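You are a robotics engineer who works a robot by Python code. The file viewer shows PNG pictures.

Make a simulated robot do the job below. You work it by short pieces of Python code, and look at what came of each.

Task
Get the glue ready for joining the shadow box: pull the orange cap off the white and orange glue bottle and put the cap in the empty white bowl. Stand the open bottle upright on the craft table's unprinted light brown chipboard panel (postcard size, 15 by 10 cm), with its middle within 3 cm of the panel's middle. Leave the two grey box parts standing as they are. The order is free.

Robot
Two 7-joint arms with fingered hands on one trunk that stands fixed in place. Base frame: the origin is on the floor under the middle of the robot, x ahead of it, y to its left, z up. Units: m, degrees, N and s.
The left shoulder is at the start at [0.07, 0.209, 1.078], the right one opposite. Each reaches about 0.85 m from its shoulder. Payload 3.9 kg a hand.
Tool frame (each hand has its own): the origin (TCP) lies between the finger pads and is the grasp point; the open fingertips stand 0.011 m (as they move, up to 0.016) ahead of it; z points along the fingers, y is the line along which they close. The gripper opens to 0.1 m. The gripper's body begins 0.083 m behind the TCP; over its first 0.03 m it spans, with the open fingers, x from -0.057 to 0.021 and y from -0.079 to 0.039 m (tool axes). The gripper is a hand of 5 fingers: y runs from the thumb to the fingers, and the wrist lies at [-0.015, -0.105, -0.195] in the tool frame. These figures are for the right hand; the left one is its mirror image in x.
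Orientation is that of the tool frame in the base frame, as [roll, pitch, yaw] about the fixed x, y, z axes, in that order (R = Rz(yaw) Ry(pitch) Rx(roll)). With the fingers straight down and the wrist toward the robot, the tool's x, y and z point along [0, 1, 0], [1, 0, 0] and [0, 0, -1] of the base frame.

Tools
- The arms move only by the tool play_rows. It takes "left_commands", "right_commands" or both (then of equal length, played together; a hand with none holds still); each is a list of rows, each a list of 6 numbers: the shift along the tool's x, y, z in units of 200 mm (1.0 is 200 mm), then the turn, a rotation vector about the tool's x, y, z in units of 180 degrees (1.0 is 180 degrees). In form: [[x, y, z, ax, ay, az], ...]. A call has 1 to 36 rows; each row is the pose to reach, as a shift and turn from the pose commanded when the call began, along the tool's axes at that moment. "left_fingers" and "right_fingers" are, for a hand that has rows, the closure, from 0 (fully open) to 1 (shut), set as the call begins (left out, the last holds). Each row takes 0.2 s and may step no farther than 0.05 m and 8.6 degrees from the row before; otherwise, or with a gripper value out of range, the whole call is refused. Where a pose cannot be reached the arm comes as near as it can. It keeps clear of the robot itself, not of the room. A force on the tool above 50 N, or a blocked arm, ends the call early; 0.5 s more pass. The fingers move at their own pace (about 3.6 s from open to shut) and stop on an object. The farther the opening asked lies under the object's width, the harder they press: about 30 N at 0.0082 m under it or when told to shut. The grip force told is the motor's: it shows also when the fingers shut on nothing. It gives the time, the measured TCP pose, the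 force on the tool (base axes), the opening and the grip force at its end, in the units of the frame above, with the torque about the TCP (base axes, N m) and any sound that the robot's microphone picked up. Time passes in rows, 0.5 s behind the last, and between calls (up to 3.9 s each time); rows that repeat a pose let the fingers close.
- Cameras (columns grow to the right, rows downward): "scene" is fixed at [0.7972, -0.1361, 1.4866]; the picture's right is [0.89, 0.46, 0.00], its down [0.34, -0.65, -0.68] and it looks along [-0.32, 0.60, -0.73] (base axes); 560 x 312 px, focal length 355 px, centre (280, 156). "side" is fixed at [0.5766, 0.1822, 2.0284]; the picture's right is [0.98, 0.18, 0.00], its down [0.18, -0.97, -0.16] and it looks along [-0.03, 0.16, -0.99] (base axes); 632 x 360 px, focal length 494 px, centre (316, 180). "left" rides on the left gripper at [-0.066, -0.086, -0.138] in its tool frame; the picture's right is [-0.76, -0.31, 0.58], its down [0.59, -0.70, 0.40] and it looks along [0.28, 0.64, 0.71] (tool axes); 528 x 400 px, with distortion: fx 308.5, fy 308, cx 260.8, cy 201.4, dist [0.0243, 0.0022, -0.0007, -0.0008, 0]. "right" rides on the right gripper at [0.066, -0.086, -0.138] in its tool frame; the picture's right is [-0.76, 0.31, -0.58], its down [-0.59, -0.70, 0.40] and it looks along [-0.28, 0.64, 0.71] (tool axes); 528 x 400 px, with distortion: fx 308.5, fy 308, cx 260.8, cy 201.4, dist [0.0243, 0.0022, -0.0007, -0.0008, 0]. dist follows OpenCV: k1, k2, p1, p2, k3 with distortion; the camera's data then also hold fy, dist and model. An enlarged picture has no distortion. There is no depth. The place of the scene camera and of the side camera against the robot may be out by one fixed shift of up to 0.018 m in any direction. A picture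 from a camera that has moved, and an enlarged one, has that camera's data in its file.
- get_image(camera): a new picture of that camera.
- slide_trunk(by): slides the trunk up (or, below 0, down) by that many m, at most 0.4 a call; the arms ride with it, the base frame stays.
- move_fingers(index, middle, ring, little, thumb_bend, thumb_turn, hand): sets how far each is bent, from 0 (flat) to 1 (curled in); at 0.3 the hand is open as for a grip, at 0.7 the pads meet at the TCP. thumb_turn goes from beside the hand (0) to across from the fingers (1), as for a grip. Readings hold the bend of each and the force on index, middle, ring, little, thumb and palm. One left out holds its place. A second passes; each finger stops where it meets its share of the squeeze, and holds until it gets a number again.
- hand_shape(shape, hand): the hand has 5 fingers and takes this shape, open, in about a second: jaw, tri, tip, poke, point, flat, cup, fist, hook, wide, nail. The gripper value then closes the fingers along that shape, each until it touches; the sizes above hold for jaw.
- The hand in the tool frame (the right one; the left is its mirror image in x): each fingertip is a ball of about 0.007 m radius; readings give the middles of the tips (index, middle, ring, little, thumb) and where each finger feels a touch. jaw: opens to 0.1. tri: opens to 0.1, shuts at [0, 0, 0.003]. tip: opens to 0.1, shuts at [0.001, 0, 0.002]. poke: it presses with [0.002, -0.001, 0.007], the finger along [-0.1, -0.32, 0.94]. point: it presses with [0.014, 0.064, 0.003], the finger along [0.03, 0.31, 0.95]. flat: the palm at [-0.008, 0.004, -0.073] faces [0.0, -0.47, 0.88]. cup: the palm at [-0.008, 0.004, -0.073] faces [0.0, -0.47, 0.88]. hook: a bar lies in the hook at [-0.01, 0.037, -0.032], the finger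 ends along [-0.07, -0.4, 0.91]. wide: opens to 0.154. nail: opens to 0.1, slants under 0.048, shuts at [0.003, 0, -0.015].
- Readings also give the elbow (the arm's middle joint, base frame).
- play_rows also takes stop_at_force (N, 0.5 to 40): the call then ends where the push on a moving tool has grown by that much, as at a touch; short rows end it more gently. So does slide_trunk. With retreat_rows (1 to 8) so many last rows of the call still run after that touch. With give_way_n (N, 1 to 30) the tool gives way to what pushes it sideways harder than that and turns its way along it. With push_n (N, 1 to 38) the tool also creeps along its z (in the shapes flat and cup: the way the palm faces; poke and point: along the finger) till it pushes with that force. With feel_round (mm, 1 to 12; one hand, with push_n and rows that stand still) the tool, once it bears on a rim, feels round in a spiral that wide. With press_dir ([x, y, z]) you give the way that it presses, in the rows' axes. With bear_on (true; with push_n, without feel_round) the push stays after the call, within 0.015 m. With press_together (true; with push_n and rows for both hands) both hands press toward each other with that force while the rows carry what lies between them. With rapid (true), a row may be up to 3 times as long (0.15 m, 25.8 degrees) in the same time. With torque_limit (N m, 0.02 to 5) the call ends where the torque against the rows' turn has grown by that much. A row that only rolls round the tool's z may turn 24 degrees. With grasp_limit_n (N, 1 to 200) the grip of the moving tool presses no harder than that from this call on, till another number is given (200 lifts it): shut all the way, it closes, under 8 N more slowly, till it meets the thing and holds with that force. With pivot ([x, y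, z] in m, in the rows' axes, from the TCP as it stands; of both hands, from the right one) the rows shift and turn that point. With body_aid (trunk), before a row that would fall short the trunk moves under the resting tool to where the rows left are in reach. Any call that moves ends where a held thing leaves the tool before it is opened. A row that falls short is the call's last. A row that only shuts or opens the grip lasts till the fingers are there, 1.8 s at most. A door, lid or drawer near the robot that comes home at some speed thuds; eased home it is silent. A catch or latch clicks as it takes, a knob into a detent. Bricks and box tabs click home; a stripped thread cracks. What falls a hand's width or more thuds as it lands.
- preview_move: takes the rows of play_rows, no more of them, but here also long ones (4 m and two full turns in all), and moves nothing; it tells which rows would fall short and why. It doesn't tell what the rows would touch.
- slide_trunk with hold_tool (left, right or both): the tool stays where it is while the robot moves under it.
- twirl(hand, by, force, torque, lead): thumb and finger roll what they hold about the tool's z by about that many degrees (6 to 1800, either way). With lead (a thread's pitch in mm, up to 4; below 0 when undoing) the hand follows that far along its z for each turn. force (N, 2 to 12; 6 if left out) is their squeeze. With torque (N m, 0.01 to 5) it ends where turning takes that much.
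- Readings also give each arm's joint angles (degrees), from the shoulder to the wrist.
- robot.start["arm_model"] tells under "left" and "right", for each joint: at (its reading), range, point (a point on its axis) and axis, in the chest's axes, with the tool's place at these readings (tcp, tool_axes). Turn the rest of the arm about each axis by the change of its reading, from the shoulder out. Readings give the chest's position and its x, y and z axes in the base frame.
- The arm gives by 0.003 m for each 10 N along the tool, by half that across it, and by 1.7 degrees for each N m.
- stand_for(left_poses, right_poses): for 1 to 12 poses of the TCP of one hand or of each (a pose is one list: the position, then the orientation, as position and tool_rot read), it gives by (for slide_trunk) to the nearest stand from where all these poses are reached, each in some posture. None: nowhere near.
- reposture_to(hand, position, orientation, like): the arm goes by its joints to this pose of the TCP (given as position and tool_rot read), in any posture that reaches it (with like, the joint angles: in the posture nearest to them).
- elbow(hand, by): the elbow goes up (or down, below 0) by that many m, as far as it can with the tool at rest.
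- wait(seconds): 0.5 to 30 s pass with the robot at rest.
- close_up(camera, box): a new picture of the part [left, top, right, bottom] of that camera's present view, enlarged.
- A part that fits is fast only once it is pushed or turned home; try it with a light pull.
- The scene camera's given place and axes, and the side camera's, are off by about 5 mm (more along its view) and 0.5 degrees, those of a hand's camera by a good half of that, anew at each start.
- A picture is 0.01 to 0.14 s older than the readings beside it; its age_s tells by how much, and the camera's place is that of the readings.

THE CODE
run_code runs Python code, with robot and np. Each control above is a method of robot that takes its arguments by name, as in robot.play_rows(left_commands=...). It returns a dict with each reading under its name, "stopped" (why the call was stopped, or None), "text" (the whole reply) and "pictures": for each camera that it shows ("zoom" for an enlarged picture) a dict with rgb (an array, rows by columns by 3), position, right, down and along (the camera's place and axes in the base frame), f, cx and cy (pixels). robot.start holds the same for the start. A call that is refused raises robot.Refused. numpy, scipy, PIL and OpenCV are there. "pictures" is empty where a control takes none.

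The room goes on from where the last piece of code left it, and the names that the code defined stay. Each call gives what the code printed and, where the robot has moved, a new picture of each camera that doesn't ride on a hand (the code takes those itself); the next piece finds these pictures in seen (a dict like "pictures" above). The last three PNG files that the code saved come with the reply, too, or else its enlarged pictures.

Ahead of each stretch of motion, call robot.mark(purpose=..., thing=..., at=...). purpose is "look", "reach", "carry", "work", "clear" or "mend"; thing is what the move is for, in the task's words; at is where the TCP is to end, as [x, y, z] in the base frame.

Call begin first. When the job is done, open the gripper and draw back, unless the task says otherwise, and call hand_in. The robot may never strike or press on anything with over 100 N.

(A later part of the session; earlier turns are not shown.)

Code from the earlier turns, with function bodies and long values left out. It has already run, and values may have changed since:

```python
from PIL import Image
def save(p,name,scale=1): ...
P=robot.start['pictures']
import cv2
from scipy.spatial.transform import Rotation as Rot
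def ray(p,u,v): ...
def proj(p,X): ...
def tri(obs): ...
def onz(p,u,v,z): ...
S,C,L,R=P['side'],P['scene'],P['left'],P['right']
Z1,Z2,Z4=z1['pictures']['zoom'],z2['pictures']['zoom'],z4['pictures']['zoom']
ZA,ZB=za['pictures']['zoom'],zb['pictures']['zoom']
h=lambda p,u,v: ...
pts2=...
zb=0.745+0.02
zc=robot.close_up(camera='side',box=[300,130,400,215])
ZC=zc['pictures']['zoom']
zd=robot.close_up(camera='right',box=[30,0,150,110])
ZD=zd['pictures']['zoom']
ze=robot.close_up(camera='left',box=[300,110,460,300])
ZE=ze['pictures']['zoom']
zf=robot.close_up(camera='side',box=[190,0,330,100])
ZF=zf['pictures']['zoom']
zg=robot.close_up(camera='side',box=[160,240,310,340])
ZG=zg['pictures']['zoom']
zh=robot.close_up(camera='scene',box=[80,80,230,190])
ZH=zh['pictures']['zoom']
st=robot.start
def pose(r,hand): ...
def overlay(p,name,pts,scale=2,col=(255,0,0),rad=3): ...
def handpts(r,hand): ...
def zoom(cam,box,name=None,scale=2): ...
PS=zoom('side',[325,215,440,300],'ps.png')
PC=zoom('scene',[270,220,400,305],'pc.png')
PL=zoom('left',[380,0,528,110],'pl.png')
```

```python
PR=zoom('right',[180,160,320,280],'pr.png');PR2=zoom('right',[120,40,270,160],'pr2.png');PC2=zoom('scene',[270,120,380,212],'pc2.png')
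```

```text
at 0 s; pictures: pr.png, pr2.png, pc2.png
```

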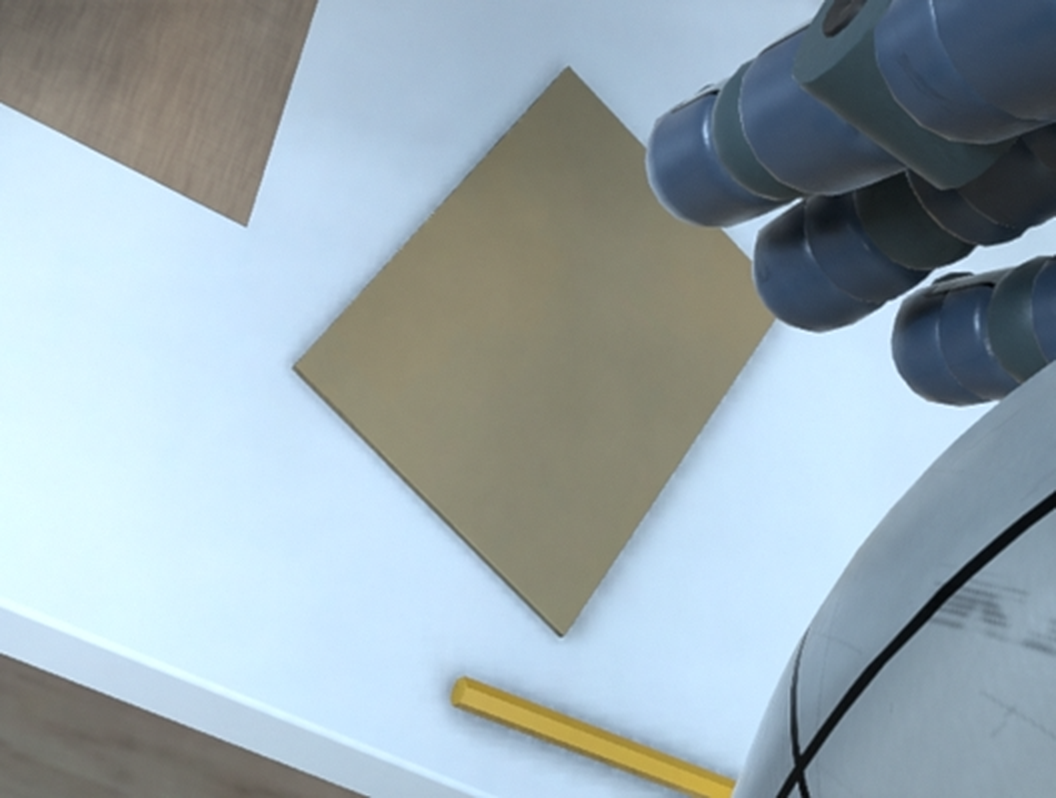

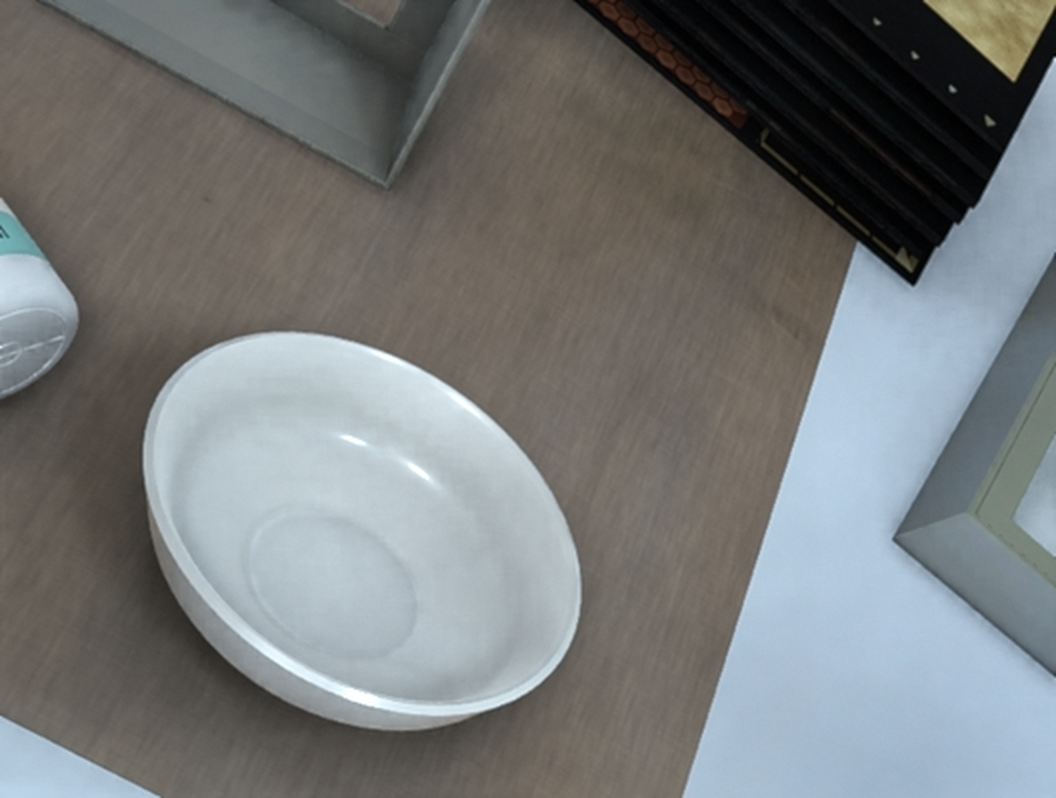

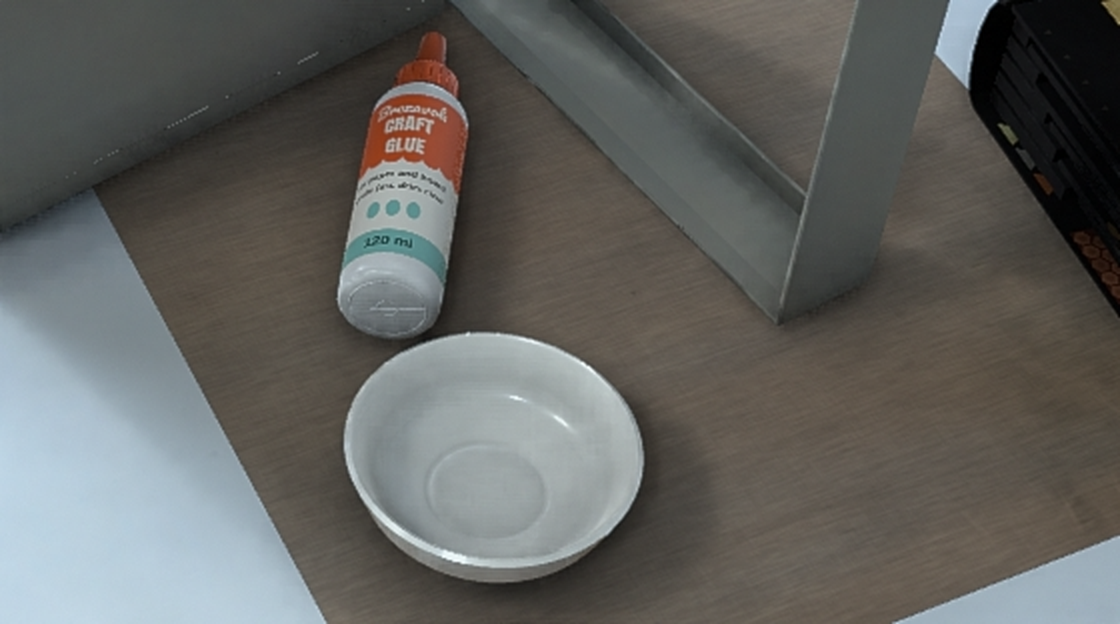

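```python
from scipy.optimize import least_squares
names=['side','scene','left','right']
for p in (S,Z1,Z4,ZA,ZC,ZF,ZG,PS): p['cam']='side'
for p in (C,Z2,ZB,ZH,PC,PC2): p['cam']='scene'
for p in (L,ZE,PL): p['cam']='left'
for p in (R,ZD,PR,PR2): p['cam']='right'
OBS={
'mat':[h(PS,376,160),h(PC,340,136),h(PL,645,669),h(PR,247,227)],
'pa':[h(PS,343,287),h(PC,277,230),h(PL,847,535),h(PR,295,365)],
'pb':[h(PS,810,138),h(PC,764,228),h(PL,133,495),h(PR,569,66)],
'pc':[h(PS,918,455),h(PC,822,550),h(PL,335,158)],
'pd':[h(PS,447,606),h(PC,291,553),h(PR,564,633)],
'frfoot':[h(ZC,908,71),h(PC2,779,323),h(ZE,247,320),h(PR2,387,187)],
'speck':[h(ZC,719,72),h(PC2,634,293),h(PR2,206,199)],
'ov1':[h(ZC,384,110),h(PC2,373,210),h(ZE,539,505),h(ZD,572,482)],
'ov2':[h(ZC,409,105),h(PC2,393,208),h(ZE,515,489),h(ZD,610,466)],
'ov3':[h(ZC,435,103),h(PC2,413,211),h(ZE,495,475),h(ZD,647,461)],
'bot':[h(PC2,389,310),h(ZD,709,669)],
'frtop':[h(ZA,978,460),h(ZB,873,312),h(L,470,225)],
'boxmat':[h(ZC,0,117),h(PC2,93,187)],
}
for k in ['box_top_in_near','box_top_out_near','box_foot_near','fr_top_out_near','fr_top_in_far','fr_top_out_far','box_top_in_far']: OBS[k]=pts2[k]
OBS['s1']=[h(ZG,751,294),h(ZH,600,203)];OBS['s2']=[h(ZG,797,385),h(ZH,599,269)];OBS['s3']=[h(ZG,691,443),h(ZH,466,234)]
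hl,hr=handpts(st,'left'),handpts(st,'right')
KN=[(h(ZF,582,553),hl[4]),(h(ZF,956,636),hl[0]),(h(ZH,494,538),hr[4]),(h(PR,702,168),hr[0]),(h(PR,812,272),hr[1]),(h(PR,950,345),hr[2]),(h(ZG,975,155),hr[0]),(h(ZG,1052,325),hr[3]),(h(L,490,378),hl[0]),(h(L,459,409),hl[1]),(h(L,416,429),hl[2])]
keys=list(OBS)
def corr(p,c):
    q=dict(p);A=np.array([p['right'],p['down'],p['along']]).T
    A2=A@Rot.from_rotvec(c[3:]).as_matrix();q['position']=np.array(p['position'])+A@c[:3]
    q['right'],q['down'],q['along']=A2.T;return q
def res(x):
    cs={n:x[6*i:6*i+6] for i,n in enumerate(names)};sh=x[24:27];Xs=x[27:].reshape(-1,3);r=[]
    for k,X in zip(keys,Xs):
        for p,u,v in OBS[k]:
            o,d=ray(corr(p,cs[p['cam']]),u,v);r+=list(np.cross(X-o,d)/0.0005)
    for (p,u,v),X in KN:
        o,d=ray(corr(p,cs[p['cam']]),u,v);r+=list(np.cross(X-o,d)/0.0015)
    for n in names:
        p=P[n];A=np.array([p['right'],p['down'],p['along']]).T
        if n in('side','scene'): r+=list((cs[n][:3]-A.T@sh)/np.array([.004,.004,.008]))+list(cs[n][3:]/np.radians(.4))
        else: r+=list(cs[n][:3]/np.array([.002,.002,.004]))+list(cs[n][3:]/np.radians(.25))
    r+=list(sh/0.01)
    D=dict(zip(keys,Xs))
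    r+=[(D[k][2]-D['pa'][2])/0.0005 for k in('pb','pc','pd')]+[(D['mat'][2]-D['speck'][2])/0.0005,(D['mat'][2]-D['boxmat'][2])/0.001]
    return np.array(r)
x0=np.r_[np.zeros(27),np.concatenate([tri(OBS[k])[0] for k in keys])]
sol=least_squares(res,x0,loss='soft_l1');x=sol.x
CAL={n:x[6*i:6*i+6] for i,n in enumerate(names)};D=dict(zip(keys,x[27:].reshape(-1,3)))
print(sol.cost,np.abs(sol.fun).max(),x[24:27])
for n in names: print(n,CAL[n][:3],np.degrees(CAL[n][3:]))
for k in keys: print(k,D[k])
print(np.linalg.norm(D['pa']-D['pb']),np.linalg.norm(D['pa']-D['pd']))
cc=lambda p,cam=None:corr(p,CAL[cam or p['cam']])
for (p,u,v),X in KN:
    o,d=ray(cc(p),u,v);print(p['cam'],np.linalg.norm(np.cross(X-o,d)))
```

```text
22.154625144771884 6.292603461974577 [-0.0114 -0.0004 -0.0022]
side [-0.0113 -0.0019 -0.0028] [ 0.097   0.1562 -0.1284]
scene [-0.0116 -0.0013  0.0111] [ 0.0261  0.636  -0.3428]
left [ 0.0005 -0.0014 -0.0005] [0.0631 0.2124 0.0982]
right [-0.0004  0.0023 -0.0019] [-0.1901 -0.0619 -0.0831]
mat [0.648  0.2731 0.7416]
pa [0.6446 0.2335 0.7433]
pb [0.7777 0.3039 0.7434]
pc [0.8244 0.2157 0.7435]
pd [0.6916 0.1455 0.7433]
frfoot [0.684  0.5397 0.7423]
speck [0.6255 0.5282 0.7415]
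ov1 [0.5244 0.4868 0.7791]
ov2 [0.5319 0.4894 0.7818]
ov3 [0.5397 0.4917 0.7819]
bot [0.5469 0.4567 0.7607]
frtop [0.6818 0.5389 0.9623]
boxmat [0.4036 0.4705 0.7479]
box_top_in_near [0.3667 0.4144 0.9565]
box_top_out_near [0.3259 0.4342 0.9562]
box_foot_near [0.3667 0.414  0.7422]
fr_top_out_near [0.7077 0.5796 0.9624]
fr_top_in_far [0.4488 0.6797 0.959 ]
fr_top_out_far [0.4739 0.7201 0.9611]
box_top_in_far [0.4833 0.6494 0.9551]
s1 [0.4627 0.1313 1.1488]
s2 [0.4781 0.1123 1.1486]
s3 [0.4576 0.0956 1.1642]
0.15061247884467358 0.0998283323934642
side 0.001051694221453454
side 0.0008708945827814737
scene 0.0014164859623345875
right 0.0002215104700210476
right 0.00016562036722283165
right 0.0008005374757329021
side 0.0008975384042097359
side 0.0012301585503144842
left 0.0009404462126960727
left 0.0004327951864083503
left 0.00043013617520592677
at 0 s; pictures: none, as the robot has not moved
```

```python
sil=[h(ZC,358,175),h(ZC,494,165),h(ZC,337,30),h(ZC,474,20),(Z4,391/1.5,480/1.5),(Z4,600/1.5,455/1.5),h(ZD,316,305),h(ZD,434,470),h(ZD,548,618),h(ZD,600,362),h(ZD,722,520),h(ZD,500,225),h(ZE,524,405),h(ZE,630,484),h(ZE,346,620),h(ZE,447,700),h(ZE,424,526),h(ZE,527,603),h(PC2,346,248),h(PC2,447,262),h(PC2,372,112),h(PC2,468,132)]
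def rb(x):
    a=np.array([np.cos(x[3]),np.sin(x[3]),0]);r=[]
    for p,u,v in sil:
        o,d=ray(cc(p),u,v);n=np.cross(a,d);n/=np.linalg.norm(n);r.append(abs((x[:3]-o)@n)-x[4])
    r.append((x[:3]-D['bot'])@a);return np.array(r)
s=least_squares(rb,[*D['bot'],np.radians(108),0.02]);print(s.x,np.degrees(s.x[3]),s.fun*1000)
B0=s.x[:3].copy();BA=np.array([np.cos(s.x[3]),np.sin(s.x[3]),0]);BR=s.x[4]
for n,(u,v) in {'tipL':(433,185),'tipR':(484,181),'capbL':(433,294),'capbR':(510,284),'capLlow':(435,274),'capRlow':(502,265),'colTL':(412,325),'colTR':(545,310),'colBL':(415,398),'colBR':(553,378),'shL':(390,460),'shR':(596,435)}.items():
    X=onz(cc(Z4),u/1.5,v/1.5,B0[2]);print(n,(X-B0)@BA,np.cross(X-B0,BA)[2])
for u,v in[(372,238),(497,220)]:
    X=onz(cc(ZC),u/2,v/2,B0[2]);print('bottom',(X-B0)@BA)
rim=[h(ZC,443,437),h(ZC,806,437),h(ZC,624,257),h(ZC,624,618),h(PC2,344,448),h(PC2,644,455),h(PC2,490,332),h(ZE,449,208),h(ZE,792,145),h(ZE,665,33),h(PR2,143,455),h(PR2,582,590),h(PR2,290,331)]
def rr(x): return [np.linalg.norm(onz(cc(p),u,v,x[2])[:2]-x[:2])-x[3] for p,u,v in rim]
s=least_squares(rr,[0.62,0.39,0.78,0.055]);print('bowl',s.x,s.fun*1000);BOWL=s.x.copy()
print('bowl floor',tri([(cc(ZC),619/2,450/2),(cc(PC2),487/2,491/2),(cc(ZE),628/2,211/2),(cc(PR2),331/2,583/2)]))
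PAN=np.mean([D[k] for k in('pa','pb','pc','pd')],0);print('panel',PAN)
print('edge',onz(cc(PS),0,163,0.741),onz(cc(PS),164,360,0.741),onz(cc(S),170,85,0.741))
AM=robot.start['arm_model']
def fk(hand,q,cz=1.0776,full=False):
    m=AM[hand];Rm=np.eye(3);t=np.array([0,0,cz]);ps=[];ax=[]
    for i in range(7):
        p=np.array(m['point'][i]);a=np.array(m['axis'][i]);a=a/np.linalg.norm(a)
        ps.append(Rm@p+t);ax.append(Rm@a)
        th=np.radians(q[i]-m['at'][i]);K=np.array([[0,-a[2],a[1]],[a[2],0,-a[0]],[-a[1],a[0],0]])
        Ri=np.eye(3)+np.sin(th)*K+(1-np.cos(th))*K@K
        t=t+Rm@(p-Ri@p);Rm=Rm@Ri
    T=Rm@np.array(m['tcp'])+t;RT=Rm@np.array(m['tool_axes']).T
    return (T,RT,np.array(ps),np.array(ax)) if full else (T,RT)
for hd in('left','right'): print(fk(hd,st[hd+'_joint angles']),pose(st,hd))
import os,time; print(os.cpu_count())
```

```text
[0.5462 0.4565 0.7618 1.884  0.0207] 107.94558990791033 [ 0.4334  0.3848  0.9817  0.3955 -0.0679  0.058  -0.5985  0.293  -0.2531 -0.3553  0.416  -0.0395 -0.1151 -0.0793 -0.6108  0.0043 -0.4363 -0.5402 -0.1096
 -0.1061 -0.0696  0.4147  0.    ]
tipL 0.1621739525746522 -0.004696758032251787
tipR 0.16171131031159358 0.0054427630387879
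capbL 0.13988374493051084 -0.007578473780518388
capbR 0.13999073153176506 0.007793602622028627
capLlow 0.1439140833045014 -0.006658420640926782
capRlow 0.14406924572163096 0.006731917921706999
colTL 0.13409382864897929 -0.012510993223751626
colTR 0.13381260303779424 0.01396129517821328
colBL 0.11918326478307893 -0.01383421153609065
colBR 0.1197853707264872 0.013700660156369993
shL 0.10725216034387271 -0.020334552097059828
shR 0.10715686116861278 0.020577253640052327
bottom 0.0003266661201915611
bottom 0.001048591008288707
bowl [0.6147 0.4013 0.7766 0.0553] [-0.165  -0.2503  0.2905  0.1393  0.0673  0.1705  0.0788 -0.2505  0.0869 -0.2464 -0.1489  0.2428 -0.015 ]
bowl floor (array([0.6145, 0.4019, 0.7478]), array([0.0004, 0.    , 0.0003, 0.0003]))
panel [0.7346 0.2246 0.7434]
edge [0.544  0.2025 0.741 ] [0.6626 0.1057 0.741 ] [0.0888 0.5805 0.741 ]
(array([0.4231, 0.538 , 1.0429]), array([[-0.0003,  1.    ,  0.0002],
       [ 1.    ,  0.0003,  0.0007],
       [ 0.0007,  0.0002, -1.    ]])) (array([0.4243, 0.5374, 1.0432]), array([[ 0.0017,  1.    ,  0.0017],
       [ 1.    , -0.0017, -0.    ],
       [ 0.    ,  0.0017, -1.    ]]))
(array([0.4627, 0.133 , 1.0327]), array([[-0.632 ,  0.7749,  0.0005],
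       [ 0.7749,  0.632 , -0.0007],
       [-0.0008, -0.    , -1.    ]])) (array([0.463 , 0.1328, 1.0321]), array([[-0.632 ,  0.7749, -0.0027],
       [ 0.7749,  0.632 , -0.0022],
       [-0.    , -0.0035, -1.    ]]))
2
at 0 s; pictures: none, as the robot has not moved
```

```python
def intool(p,r,hand):
    # camera expressed in the RIGHT-hand tool frame (left mirrored)
    T,Rm=pose(r,hand);M=np.diag([1 if hand=='right' else -1,1,1]);q=dict(p)
    q['position']=M@Rm.T@(p['position']-T)
    for k in('right','down','along'): q[k]=M@Rm.T@p[k]
    return q
tF,tG,tH=intool(cc(ZF),st,'left'),intool(cc(ZG),st,'right'),intool(cc(ZH),st,'right');tR=intool(cc(R),st,'right')
for k,o in {'cam':[h(tF,292,556),h(tG,229,222)],'cable0':[h(tF,232,520),h(tG,168,255)],'cable1':[h(tF,420,367),h(tG,410,399)],
 'mcp_i':[h(tF,850,540),h(tG,850,185),h(tH,752,262)],'mcp_m':[h(tF,890,475),h(tG,910,255),h(tH,768,312)],'mcp_r':[h(tF,875,385),h(tG,935,340),h(tH,748,372)],'mcp_l':[h(tF,865,320),h(tG,935,420),h(tH,715,425)],
 'pip_i':[h(tF,915,597),h(tG,940,165)],'pip_m':[h(tF,980,532),h(tG,1012,203),h(tH,885,400)],'pip_l':[h(tG,1005,372),h(tH,803,487)],
 'th_ip':[h(tF,565,525),h(tH,467,495),h(tR,470,745)],'th_mcp':[h(tH,475,400),h(tR,590,650)],
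 'flange':[h(tF,525,285),h(tG,540,483),h(tH,285,190)]}.items(): print(k,*tri(o))
def seg(a,b,r0,r1=None,n=4):
    r1=r0 if r1 is None else r1
    return [np.r_[np.array(a)*(1-t)+np.array(b)*t,r0*(1-t)+r1*t] for t in np.linspace(0,1,n)]
```

```text
cam [ 0.0706 -0.0955 -0.1556] [0.0004 0.0004]
cable0 [ 0.069  -0.1078 -0.1693] [0.0003 0.0003]
cable1 [ 0.0146 -0.077  -0.1507] [0.0009 0.0009]
mcp_i [ 0.0123  0.0291 -0.0798] [0.     0.0007 0.0007]
mcp_m [-0.0091  0.0343 -0.0796] [0.0021 0.0016 0.0013]
mcp_r [-0.0318  0.0282 -0.0816] [0.0009 0.0014 0.0006]
mcp_l [-0.0493  0.0202 -0.082 ] [0.001  0.0004 0.0011]
pip_i [ 0.0075  0.0462 -0.0327] [0.0018 0.0018]
pip_m [-0.0106  0.0598 -0.0436] [0.0002 0.0009 0.0008]
pip_l [-0.0483  0.0379 -0.0543] [0.0015 0.0015]
th_ip [-0.0002 -0.0604 -0.0175] [0.0006 0.0007 0.0011]
th_mcp [ 0.0027 -0.0482 -0.0519] [0.0006 0.0006]
flange [-0.0163 -0.0613 -0.1428] [0.0045 0.0004 0.0042]
at 0 s; pictures: none, as the robot has not moved
```

```python
WR=np.array([-0.015,-0.105,-0.195]);A7=np.array([0,0.6,0.8])
def handmodel(w,hand='right'):
    k=1-w/0.1;mix=lambda a,b:np.array(a)*(1-k)+np.array(b)*k
    bump=np.array([0,0,0.005*4*k*(1-k)])
    G={}
    mcp=[[0.012,0.026,-0.076],[-0.010,0.030,-0.076],[-0.031,0.026,-0.077],[-0.049,0.019,-0.08]]
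    pip=[mix([0.008,0.047,-0.034],[0.008,0.027,-0.028]),mix([-0.011,0.057,-0.038],[-0.011,0.037,-0.028]),mix([-0.029,0.047,-0.036],[-0.029,0.028,-0.03]),mix([-0.047,0.04,-0.05],[-0.047,0.022,-0.043])]
    tip=[mix([0.006,0.056,0],[0.006,0.007,0.002]),mix([-0.011,0.057,0.004],[-0.011,0.007,0.004]),mix([-0.028,0.058,0],[-0.027,0.008,0]),mix([-0.043,0.054,-0.021],[-0.043,0.009,-0.012])]
    G['fing']=sum([seg(mcp[i],pip[i],0.011,0.011)+seg(pip[i],tip[i]+bump,0.0095,0.007) for i in range(4)],[])
    tm,ti,tt=mix([0.003,-0.048,-0.052],[0.003,-0.025,-0.05]),mix([0,-0.06,-0.018],[0,-0.02,-0.015]),mix([0,-0.058,0.003],[0,-0.008,0.003])+bump
    G['thumb']=seg([0,-0.035,-0.10],tm,0.018,0.013)+seg(tm,ti,0.011)+seg(ti,tt,0.01,0.0085,3)
    G['palm']=sum([seg([x0,-0.035,-0.11],[x1,0.018,-0.083],0.02,0.015,5) for x0,x1 in[(0,0.008),(-0.016,-0.016),(-0.037,-0.043)]],[])
    e1=np.array([1,0,0]);e2=np.cross(A7,e1)
    G['flange']=[np.r_[WR+A7*0.073+0.028*(e1*np.cos(t)+e2*np.sin(t)),0.014] for t in np.linspace(0,2*np.pi,12,endpoint=False)]
    G['wrist']=[np.r_[WR,0.05],np.r_[WR+A7*0.035,0.04]]
    G['cam']=[np.array([0.0706,-0.0955,-0.152,0.02])]+seg([0.066,-0.09,-0.148],[0.02,-0.065,-0.14],0.007,n=5)+seg([0.069,-0.108,-0.169],[0.03,-0.088,-0.16],0.004,n=5)
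    lab=sum([[k]*len(v) for k,v in G.items()],[]);A=np.array(sum(G.values(),[]))
    if hand=='left': A[:,0]*=-1
    return A,np.array(lab)
def drawmodel(p,name,r,hand,w=0.1,scale=2):
    A,_=handmodel(w,hand);T,Rm=pose(r,hand);q=cc(p)
    im=cv2.resize(p['rgb'].astype(np.uint8),None,fx=scale,fy=scale)
    for s in A:
        X=T+Rm@s[:3];u,v=proj(q,X)*scale;rad=s[3]*q['f']*scale/((X-q['position'])@q['along'])
        cv2.circle(im,(int(u),int(v)),int(rad),(255,255,0),1)
    Image.fromarray(im).save(name)
drawmodel(ZF,'zf.png',st,'left');drawmodel(ZG,'zg.png',st,'right');drawmodel(ZH,'zh.png',st,'right')
```

```text
at 0 s; pictures: zf.png, zg.png, zh.png
```

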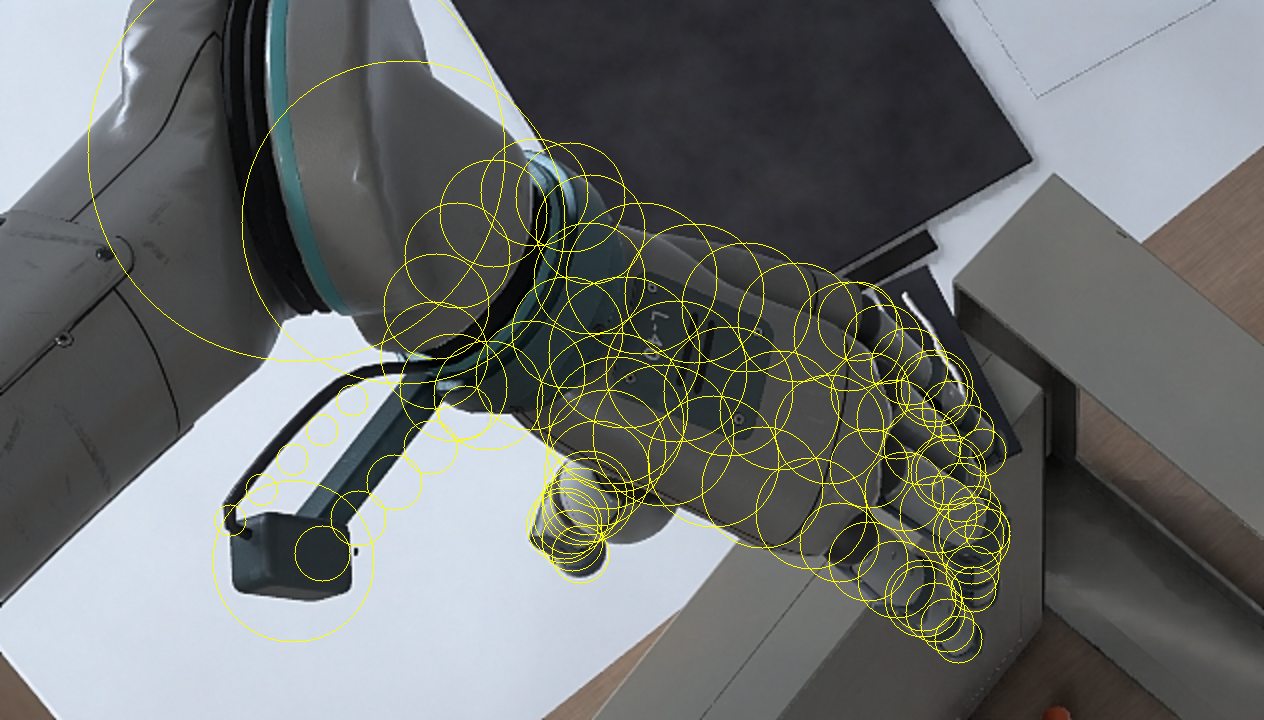

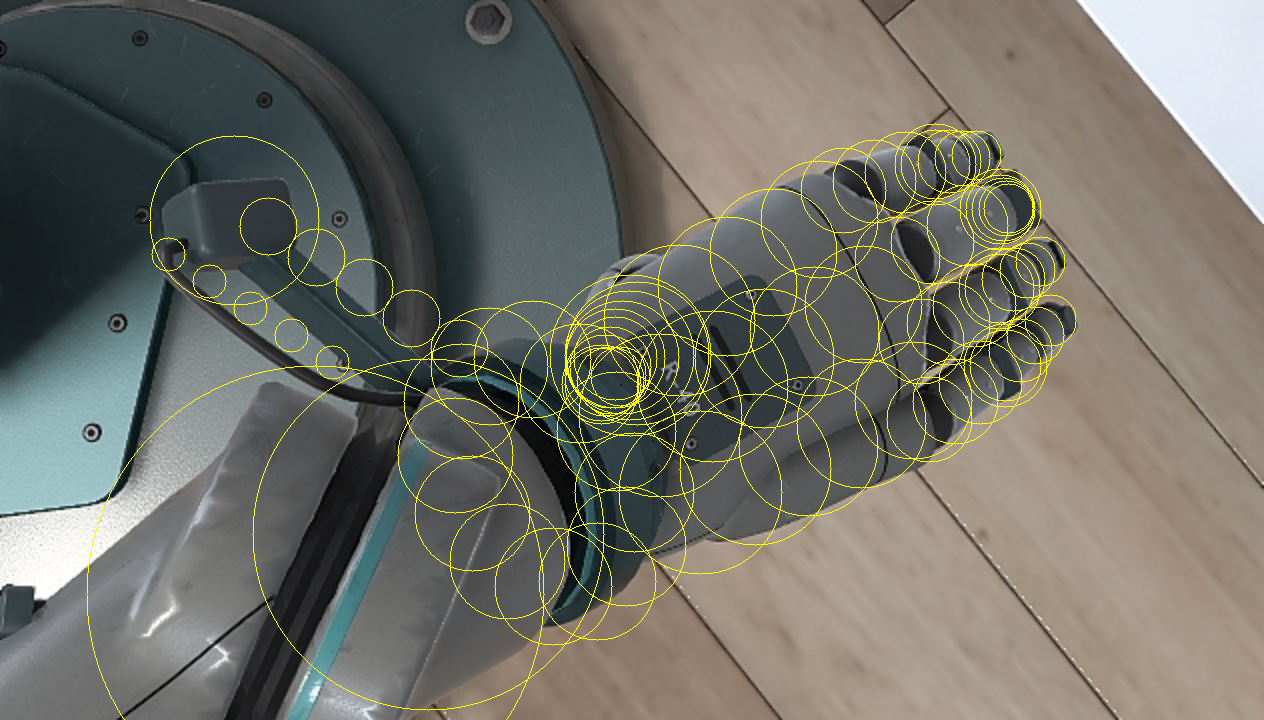

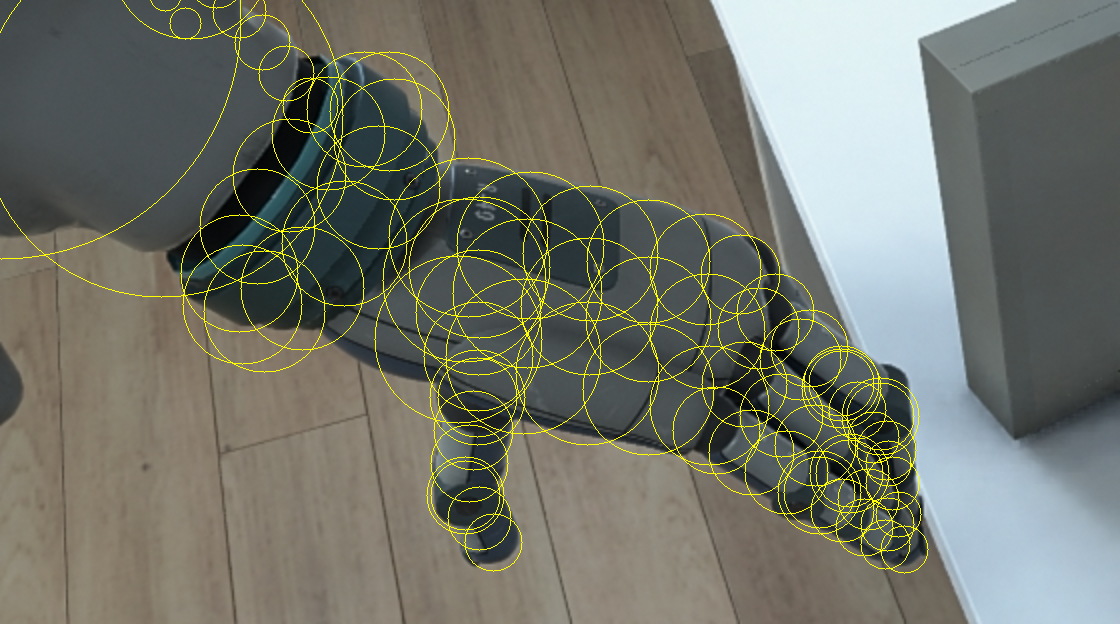

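```python
TZ=0.7412
def obox(p0,p1,th,z0,z1):
    p0=np.array(p0);p1=np.array(p1);u=p1-p0;Ln=np.linalg.norm(u);u/=Ln;n=np.array([-u[1],u[0]])
    c=(p0+p1)/2+n*th/2
    return np.r_[c,(z0+z1)/2],np.array([[*u,0],[*n,0],[0,0,1]]),np.array([Ln/2,abs(th)/2,(z1-z0)/2])
def sdb(X,b):
    q=np.abs((X-b[0])@b[1].T)-b[2];return np.linalg.norm(np.maximum(q,0),axis=1)+np.minimum(q.max(1),0)
f0,f1=np.array([0.683,0.5393]),np.array([0.4488,0.6797]);fu=(f1-f0)/np.linalg.norm(f1-f0)
e0,e1=np.array([0.0888,0.5805]),np.array([0.6626,0.1057]);eu=(e1-e0)/np.linalg.norm(e1-e0)
al=[onz(cc(S),u,v,z)[:2] for u,v,z in[(402,78,.79),(456,157,.75),(520,112,.79)]];pf=[onz(cc(S),u,v,.745)[:2] for u,v in[(426,190),(471,264),(560,211)]]
print(al,pf)
ENV={'box':obox([0.3667,0.4144],[0.4833,0.6494],0.046,TZ,0.96),'frtop':obox(f0,f1,-0.048,0.955,0.963),'frbot':obox(f0,f1,-0.048,TZ,TZ+0.007),'frpost':obox(f0,f0+fu*0.007,-0.048,TZ,0.963),'frback':obox(f0+[0.022,0.037],f1+[0.022,0.037],-0.005,TZ,0.963),
'table':obox(e0-eu,e1+eu,0.7,TZ-0.04,TZ),'album':obox(al[0],al[1],0.21,TZ,0.83),'pframe':obox(pf[0],pf[1],0.27,TZ,0.775)}
def sdbowl(X):
    r=np.linalg.norm(X[:,:2]-BOWL[:2],axis=1);Pp=np.c_[r,X[:,2]]
    prof=np.array([[0,0.745],[0.024,0.745],[0.038,0.751],[0.048,0.762],[0.0535,0.7746]]);d=np.full(len(X),9.)
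    for a,b in zip(prof[:-1],prof[1:]):
        t=np.clip((Pp-a)@(b-a)/((b-a)@(b-a)),0,1);d=np.minimum(d,np.linalg.norm(Pp-a-t[:,None]*(b-a),axis=1))
    return d-0.0025
def envd(Sp,lab):
    out={}
    for k,b in ENV.items():
        d=sdb(Sp[:,:3],b)-Sp[:,3];i=d.argmin();out[k]=(round(float(d[i]),4),str(lab[i]))
    d=sdbowl(Sp[:,:3])-Sp[:,3];i=d.argmin();out['bowl']=(round(float(d[i]),4),str(lab[i]))
    return out
_hm={}
def world(hand,T,Rm,w,q=None,cz=1.0776):
    key=(hand,round(w,3))
    if key not in _hm:_hm[key]=handmodel(w,hand)
    A,lab=_hm[key];Sp=np.c_[T+A[:,:3]@Rm.T,A[:,3]]
    if q is not None:
        _,_,ps,ax=fk(hand,q,cz,True)
        ex=seg(ps[5],ps[3],0.05,0.06,10)+seg(ps[3],ps[1],0.065,0.065,6)
        Sp=np.r_[Sp,ex];lab=np.r_[lab,['fore']*10+['upper']*6]
    return Sp,lab
def ik(hand,T,Rm,q0,cz=1.0776,it=60,mid=0.0):
    rg=np.array(AM[hand]['range']);q=np.array(q0,float)
    for _ in range(it):
        t,r,ps,ax=fk(hand,q,cz,True)
        e=np.r_[T-t,0.25*Rot.from_matrix(Rm@r.T).as_rotvec()]
        if np.linalg.norm(e)<1e-4: break
        J=np.r_[np.cross(ax,t-ps).T,0.25*ax.T]
        W=np.ones(7)
        for _2 in range(2):
            Jw=J*W;dq=np.degrees(W*(Jw.T@np.linalg.solve(Jw@Jw.T+1e-4*np.eye(6),e)))
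            bad=((q<=rg[:,0]+1e-6)&(dq<0))|((q>=rg[:,1]-1e-6)&(dq>0))
            if not bad.any():break
            W[bad]=0
        m=np.abs(dq).max();q=np.clip(q+dq*min(1,20/max(m,1e-9)),rg[:,0],rg[:,1])
    return q,np.linalg.norm(e)
def ikall(hand,T,Rm,cz=1.0776,n=20,seed=0):
    rg=np.array(AM[hand]['range']);rs=np.random.RandomState(seed);o=[]
    for i in range(n):
        q,e=ik(hand,T,Rm,rs.uniform(rg[:,0],rg[:,1]),cz)
        if e<1e-3:o.append(q)
    return o
rot=lambda ax,d:Rot.from_rotvec(np.radians(d)*np.array(ax,float)/np.linalg.norm(ax)).as_matrix()
UP=np.array([0,0,1.]);BL=np.cross(BA,UP)
def grasp(mode,s,phi,a,psi=0,dz=0.005):
    x=-BA if mode=='A' else BA;z=-UP;R0=np.array([x,np.cross(z,x),z]).T
    Rm=R0@rot([0,1,0],-a if mode=='A' else a)
    Rm=rot(UP,psi)@rot(x,phi)@Rm
    return B0+s*BA-dz*Rm[:,2],Rm
for mode in 'AB':
  for s,phi,a in[(0.07,0,0),(0.07,10,0),(0.07,20,0),(0.07,25,0),(0.065,20,0),(0.08,20,8),(0.05,20,0),(0.05,10,20),(0.04,0,30),(0.04,10,30),(0.03,0,50)]:
    T,Rm=grasp(mode,s,phi,a);d=envd(*world('left',T,Rm,0.06))
    print(mode,s,phi,a,{k:d[k] for k in('box','frtop','frpost','table','bowl')},'wrist',T+Rm@(WR*[-1,1,1]))
```

```text
[array([0.7034, 0.6974]), array([0.8828, 0.5231]), array([1.0207, 0.6623])] [array([0.8187, 0.4219]), array([0.9606, 0.2532]), array([1.1714, 0.4316])]
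A 0.07 0 0 {'box': (0.0487, 'fing'), 'frtop': (-0.0239, 'wrist'), 'frpost': (-0.0021, 'wrist'), 'table': (0.0093, 'thumb'), 'bowl': (0.0674, 'fing')} wrist [0.6291 0.5412 0.9618]
A 0.07 10 0 {'box': (0.0445, 'fing'), 'frtop': (-0.0009, 'cam'), 'frpost': (0.0346, 'wrist'), 'table': (0.0034, 'fing'), 'bowl': (0.0692, 'fing')} wrist [0.5946 0.53   0.977 ]
A 0.07 20 0 {'box': (0.0365, 'fing'), 'frtop': (0.0053, 'cam'), 'frpost': (0.0736, 'wrist'), 'table': (-0.0026, 'fing'), 'bowl': (0.0709, 'fing')} wrist [0.558  0.5182 0.9857]
A 0.07 25 0 {'box': (0.0324, 'fing'), 'frtop': (0.0153, 'cam'), 'frpost': (0.0931, 'wrist'), 'table': (-0.0055, 'fing'), 'bowl': (0.0716, 'fing')} wrist [0.5394 0.5121 0.9874]
A 0.065 20 0 {'box': (0.04, 'fing'), 'frtop': (0.0082, 'cam'), 'frpost': (0.0732, 'wrist'), 'table': (-0.0026, 'fing'), 'bowl': (0.0672, 'fing')} wrist [0.5596 0.5134 0.9857]
A 0.08 20 8 {'box': (0.0372, 'fing'), 'frtop': (0.0125, 'cam'), 'frpost': (0.071, 'wrist'), 'table': (-0.004, 'fing'), 'bowl': (0.0724, 'fing')} wrist [0.5648 0.5018 0.9819]
A 0.05 20 0 {'box': (0.0505, 'fing'), 'frtop': (0.0172, 'cam'), 'frpost': (0.0731, 'wrist'), 'table': (-0.0026, 'fing'), 'bowl': (0.0569, 'fing')} wrist [0.5642 0.4991 0.9857]
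A 0.05 10 20 {'box': (0.0675, 'fing'), 'frtop': (0.0323, 'cam'), 'frpost': (0.0587, 'wrist'), 'table': (-0.0021, 'fing'), 'bowl': (0.0402, 'fing')} wrist [0.6244 0.4477 0.9601]
A 0.04 0 30 {'box': (0.0772, 'fing'), 'frtop': (0.0388, 'cam'), 'frpost': (0.0388, 'cam'), 'table': (-0.0, 'fing'), 'bowl': (0.0242, 'fing')} wrist [0.6686 0.4194 0.9275]
A 0.04 10 30 {'box': (0.0773, 'fing'), 'frtop': (0.0584, 'cam'), 'frpost': (0.0689, 'cam'), 'table': (-0.0064, 'fing'), 'bowl': (0.0258, 'fing')} wrist [0.6397 0.4101 0.9432]
A 0.03 0 50 {'box': (0.0851, 'fing'), 'frtop': (0.0883, 'cam'), 'frpost': (0.0813, 'cam'), 'table': (-0.008, 'fing'), 'bowl': (-0.0024, 'palm')} wrist [0.687  0.3625 0.8789]
B 0.07 0 0 {'box': (-0.0422, 'wrist'), 'frtop': (0.0999, 'flange'), 'frpost': (0.0983, 'fing'), 'table': (0.0093, 'thumb'), 'bowl': (0.0723, 'fing')} wrist [0.4201 0.505  0.9618]
B 0.07 10 0 {'box': (-0.0124, 'wrist'), 'frtop': (0.0786, 'flange'), 'frpost': (0.0927, 'fing'), 'table': (0.0034, 'fing'), 'bowl': (0.0703, 'fing')} wrist [0.4547 0.5162 0.977 ]
B 0.07 20 0 {'box': (0.0162, 'wrist'), 'frtop': (0.0591, 'flange'), 'frpost': (0.0887, 'fing'), 'table': (-0.0026, 'fing'), 'bowl': (0.069, 'fing')} wrist [0.4912 0.528  0.9857]
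B 0.07 25 0 {'box': (0.0299, 'wrist'), 'frtop': (0.0466, 'wrist'), 'frpost': (0.0836, 'fing'), 'table': (-0.0055, 'fing'), 'bowl': (0.0687, 'fing')} wrist [0.5099 0.5341 0.9874]
B 0.065 20 0 {'box': (0.0194, 'wrist'), 'frtop': (0.062, 'flange'), 'frpost': (0.0868, 'fing'), 'table': (-0.0026, 'fing'), 'bowl': (0.064, 'fing')} wrist [0.4928 0.5233 0.9857]
B 0.08 20 8 {'box': (0.028, 'wrist'), 'frtop': (0.0647, 'flange'), 'frpost': (0.0899, 'fing'), 'table': (-0.0011, 'fing'), 'bowl': (0.073, 'fing')} wrist [0.4968 0.511  0.9858]
B 0.05 20 0 {'box': (0.0293, 'wrist'), 'frtop': (0.0711, 'flange'), 'frpost': (0.0826, 'fing'), 'table': (-0.0026, 'fing'), 'bowl': (0.0491, 'fing')} wrist [0.4974 0.509  0.9857]
B 0.05 10 20 {'box': (0.0456, 'wrist'), 'frtop': (0.1107, 'palm'), 'frpost': (0.0849, 'fing'), 'table': (0.0047, 'fing'), 'bowl': (0.0374, 'fing')} wrist [0.481  0.4309 0.9702]
B 0.04 0 30 {'box': (0.0498, 'wrist'), 'frtop': (0.1275, 'fing'), 'frpost': (0.0917, 'fing'), 'table': (0.0097, 'thumb'), 'bowl': (0.0249, 'fing')} wrist [0.4608 0.3794 0.9425]
B 0.04 10 30 {'box': (0.0734, 'wrist'), 'frtop': (0.1219, 'palm'), 'frpost': (0.0857, 'fing'), 'table': (0.0038, 'fing'), 'bowl': (0.0201, 'fing')} wrist [0.4922 0.3896 0.958 ]
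B 0.03 0 50 {'box': (0.0839, 'thumb'), 'frtop': (0.1501, 'fing'), 'frpost': (0.0968, 'fing'), 'table': (0.0086, 'fing'), 'bowl': (0.001, 'fing')} wrist [0.4813 0.3161 0.9019]
at 0 s; pictures: none, as the robot has not moved
```

```python
t0=time.time()
for g in[('A',0.068,20,0),('A',0.08,18,8),('A',0.05,10,20),('B',0.04,0,30),('B',0.07,20,0)]:
    T,Rm=grasp(*g);print(g)
    for q in ikall('left',T,Rm,n=8):
        d=envd(*world('left',T,Rm,0.06,q));print('  ',q.round(0),fk('left',q,full=True)[2][3],d['box'],d['frtop'])
def side_R(hand,yaw,pitch,roll=0):
    # long axis (wrist->TCP) heading yaw, pitched down by pitch; roll 0 = thumb side up; 90 = palm down
    s=1 if hand=='right' else -1
    l=np.array([0,0.474,0.8805]);l/=np.linalg.norm(l);u=np.array([s,0,0.])
    A=np.array([l,np.cross(u,l),u]).T
    return rot(UP,yaw)@rot([0,1,0],pitch)@rot([1,0,0],-s*roll)@A.T
for cz in(1.078,1.0,0.92):
  for nm,T,cands in[('bowl',np.array([0.6147-0.01,0.4013-0.015,0.785]),[(55,10,90),(55,20,90),(55,30,90),(55,40,90)]),('panel',PAN+[0,0,0.075],[(35,0,0),(35,15,0),(35,30,0),(60,0,0),(75,0,0),(10,0,0)])]:
    for c in cands:
        Rm=side_R('right',*c);best=min([ik('right',T,Rm,q0,cz) for q0 in([80,-20,80,40,0,30,0],[80,-20,80,40,0,-30,0],[80,-20,80,40,90,30,-90])],key=lambda a:a[1])
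        print(cz,nm,c,best[0].round(0),round(best[1],4))
print(time.time()-t0)
```

```text
('A', 0.068, 20, 0)
   [ 78.  61.  92.  54.  53. 119. -30.] [0.2334 0.4455 1.0443] (-0.0015, 'fore') (0.0065, 'cam')
   [111.  49.  24.  54. 107.  95. -26.] [0.2661 0.417  1.1227] (0.0362, 'fore') (0.0065, 'cam')
   [ 114.   31.  -10.   54.   18.  -87. -166.] [0.3046 0.3634 1.1479] (0.0379, 'fing') (0.0065, 'cam')
   [ 101.   56.   49.   54.  -30. -104. -140.] [0.2486 0.4362 1.0936] (0.0216, 'fore') (0.0065, 'cam')
   [  68.    5. -110.   54. -121.  137.  -89.] [0.3378 0.2606 0.9801] (0.0276, 'fore') (0.0065, 'cam')
('A', 0.08, 18, 8)
   [ 79.  57.  90.  51.  46. 123. -28.] [0.2473 0.4352 1.0437] (0.0001, 'fore') (0.008, 'cam')
   [107.  46.  27.  51. 100.  99. -22.] [0.2769 0.408  1.1143] (0.0377, 'fore') (0.008, 'cam')
   [ 110.   27.  -14.   51.   20.  -89. -160.] [0.318  0.3459 1.1375] (0.0384, 'fing') (0.008, 'cam')
   [ 62.  55. 123.  51.  17. 137. -39.] [0.2435 0.4291 1.0054] (-0.0212, 'fore') (0.008, 'cam')
   [  99.   53.   50.   51.  -32. -108. -133.] [0.2617 0.4255 1.0889] (0.0232, 'fore') (0.008, 'cam')
   [  70.    4. -108.   51. -126.  130.  -79.] [0.3407 0.2578 0.9871] (0.0371, 'fore') (0.008, 'cam')
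('A', 0.05, 10, 20)
   [ 79.  41.  86.  34.  31. 138. -34.] [0.302  0.376  1.0321] (0.0031, 'fore') (0.0323, 'cam')
   [  97.   18.  -19.   34.   34. -109. -142.] [0.3428 0.3059 1.0819] (0.0669, 'fore') (0.0323, 'cam')
   [ 76.  41.  96.  34.  19. 142. -38.] [0.3001 0.3759 1.023 ] (-0.0035, 'fore') (0.0323, 'cam')
   [  90.   38.   54.   34.  -27. -125. -118.] [0.311  0.3682 1.0587] (0.0253, 'fore') (0.0323, 'cam')
   [  72.    6. -109.   34. -139.  135.  -65.] [0.3428 0.2645 0.9978] (0.0592, 'fore') (0.0323, 'cam')
('B', 0.04, 0, 30)
   [  63.   77.   99.  100.    9.   81. -155.] [0.1539 0.4833 1.0396] (-0.038, 'fore') (0.1275, 'fing')
   [ -62.  110. -146.  100.   21.   71. -139.] [0.1824 0.4737 1.1098] (-0.0149, 'fore') (0.1275, 'fing')
   [  63.   77.   99.  100. -125.  -81.   71.] [0.1539 0.4833 1.0398] (-0.0379, 'fore') (0.1275, 'fing')
('B', 0.07, 20, 0)
   [106.   6. -54.  74.  93. -59. -42.] [0.3482 0.262  1.1382] (0.0161, 'fore') (0.0591, 'flange')
   [ 77.  77.  90.  74. -74. -72.  37.] [0.1637 0.482  1.0568] (-0.0108, 'fore') (0.0591, 'flange')
   [  47.    8. -129.   74. -163. -117.    4.] [0.2901 0.2699 0.8996] (-0.0232, 'fore') (0.0591, 'flange')
1.078 bowl (55, 10, 90) [  56.  -23.   99.   30. -119.   16.  -15.] 0.0287
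1.078 bowl (55, 20, 90) [ 60. -23.  96.  30. -78.   4. -43.] 0.0275
1.078 bowl (55, 30, 90) [  65.  -23.   95.   34.   41.   12. -161.] 0.027
1.078 bowl (55, 40, 90) [  66.  -23.  101.   36.   41.   26. -172.] 0.0409
1.078 panel (35, 0, 0) [  60.  -23.  105.    5. -109.   29.   64.] 0.0107
1.078 panel (35, 15, 0) [ 71. -12.  76.  34. -20.  26.  10.] 0.0
1.078 panel (35, 30, 0) [ 89. -21.  38.  33.  55.  19. -16.] 0.0
1.078 panel (60, 0, 0) [ 60.  -7. 106.  29.  21. -23. -44.] 0.0327
1.078 panel (75, 0, 0) [ 64. -18.  98.   2.  15. -55. -15.] 0.0765
1.078 panel (10, 0, 0) [ 57. -23.  99.  24. -62.  57.   7.] 0.0312
1.0 bowl (55, 10, 90) [ 62. -23. 103.  36. -98.   8. -30.] 0.0001
1.0 bowl (55, 20, 90) [  73.  -23.   89.   37.    2.    7. -108.] 0.0004
1.0 bowl (55, 30, 90) [  80.  -23.   83.   37.   55.   15. -154.] 0.016
1.0 bowl (55, 40, 90) [  79.  -23.   92.   38.   58.   29. -172.] 0.0267
1.0 panel (35, 0, 0) [ 54. -11. 121.  42. -68.  23.   7.] 0.0
1.0 panel (35, 15, 0) [ 79.  -5.  82.  50.  -6.  34. -11.] 0.0
1.0 panel (35, 30, 0) [ 91. -10.  68.  45.  43.  34. -38.] 0.0
1.0 panel (60, 0, 0) [ 68. -20. 122.   5.  -2. -35. -25.] 0.0115
1.0 panel (75, 0, 0) [ 70.  -8.  95.  22.  14. -43. -11.] 0.0484
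1.0 panel (10, 0, 0) [ 66. -23.  90.  29. -46.  63.   0.] 0.007
0.92 bowl (55, 10, 90) [ 88. -19.  73.  48. -43.  20. -46.] 0.0
0.92 bowl (55, 20, 90) [ 91. -21.  74.  46.  14.  11. -95.] 0.0
0.92 bowl (55, 30, 90) [  87.  -23.   90.   40.   60.   24. -164.] 0.0044
0.92 bowl (55, 40, 90) [  87.  -23.   96.   39.   57.   37. -172.] 0.0279
0.92 panel (35, 0, 0) [ 82.  -3.  80.  54. -30.  39.  13.] 0.0
0.92 panel (35, 15, 0) [ 93.  -3.  74.  57.  11.  36. -13.] 0.0
0.92 panel (35, 30, 0) [116. -21.  30.  49. 100.  18. -37.] 0.0
0.92 panel (60, 0, 0) [ 67.  -9. 126.  34. -40. -19.   5.] 0.0
0.92 panel (75, 0, 0) [ 78.  -6.  91.  25.  15. -40.  -4.] 0.0277
0.92 panel (10, 0, 0) [ 84. -20.  72.  40. -20.  71.  -3.] 0.0
1.4180893898010254
at 0 s; pictures: none, as the robot has not moved
```

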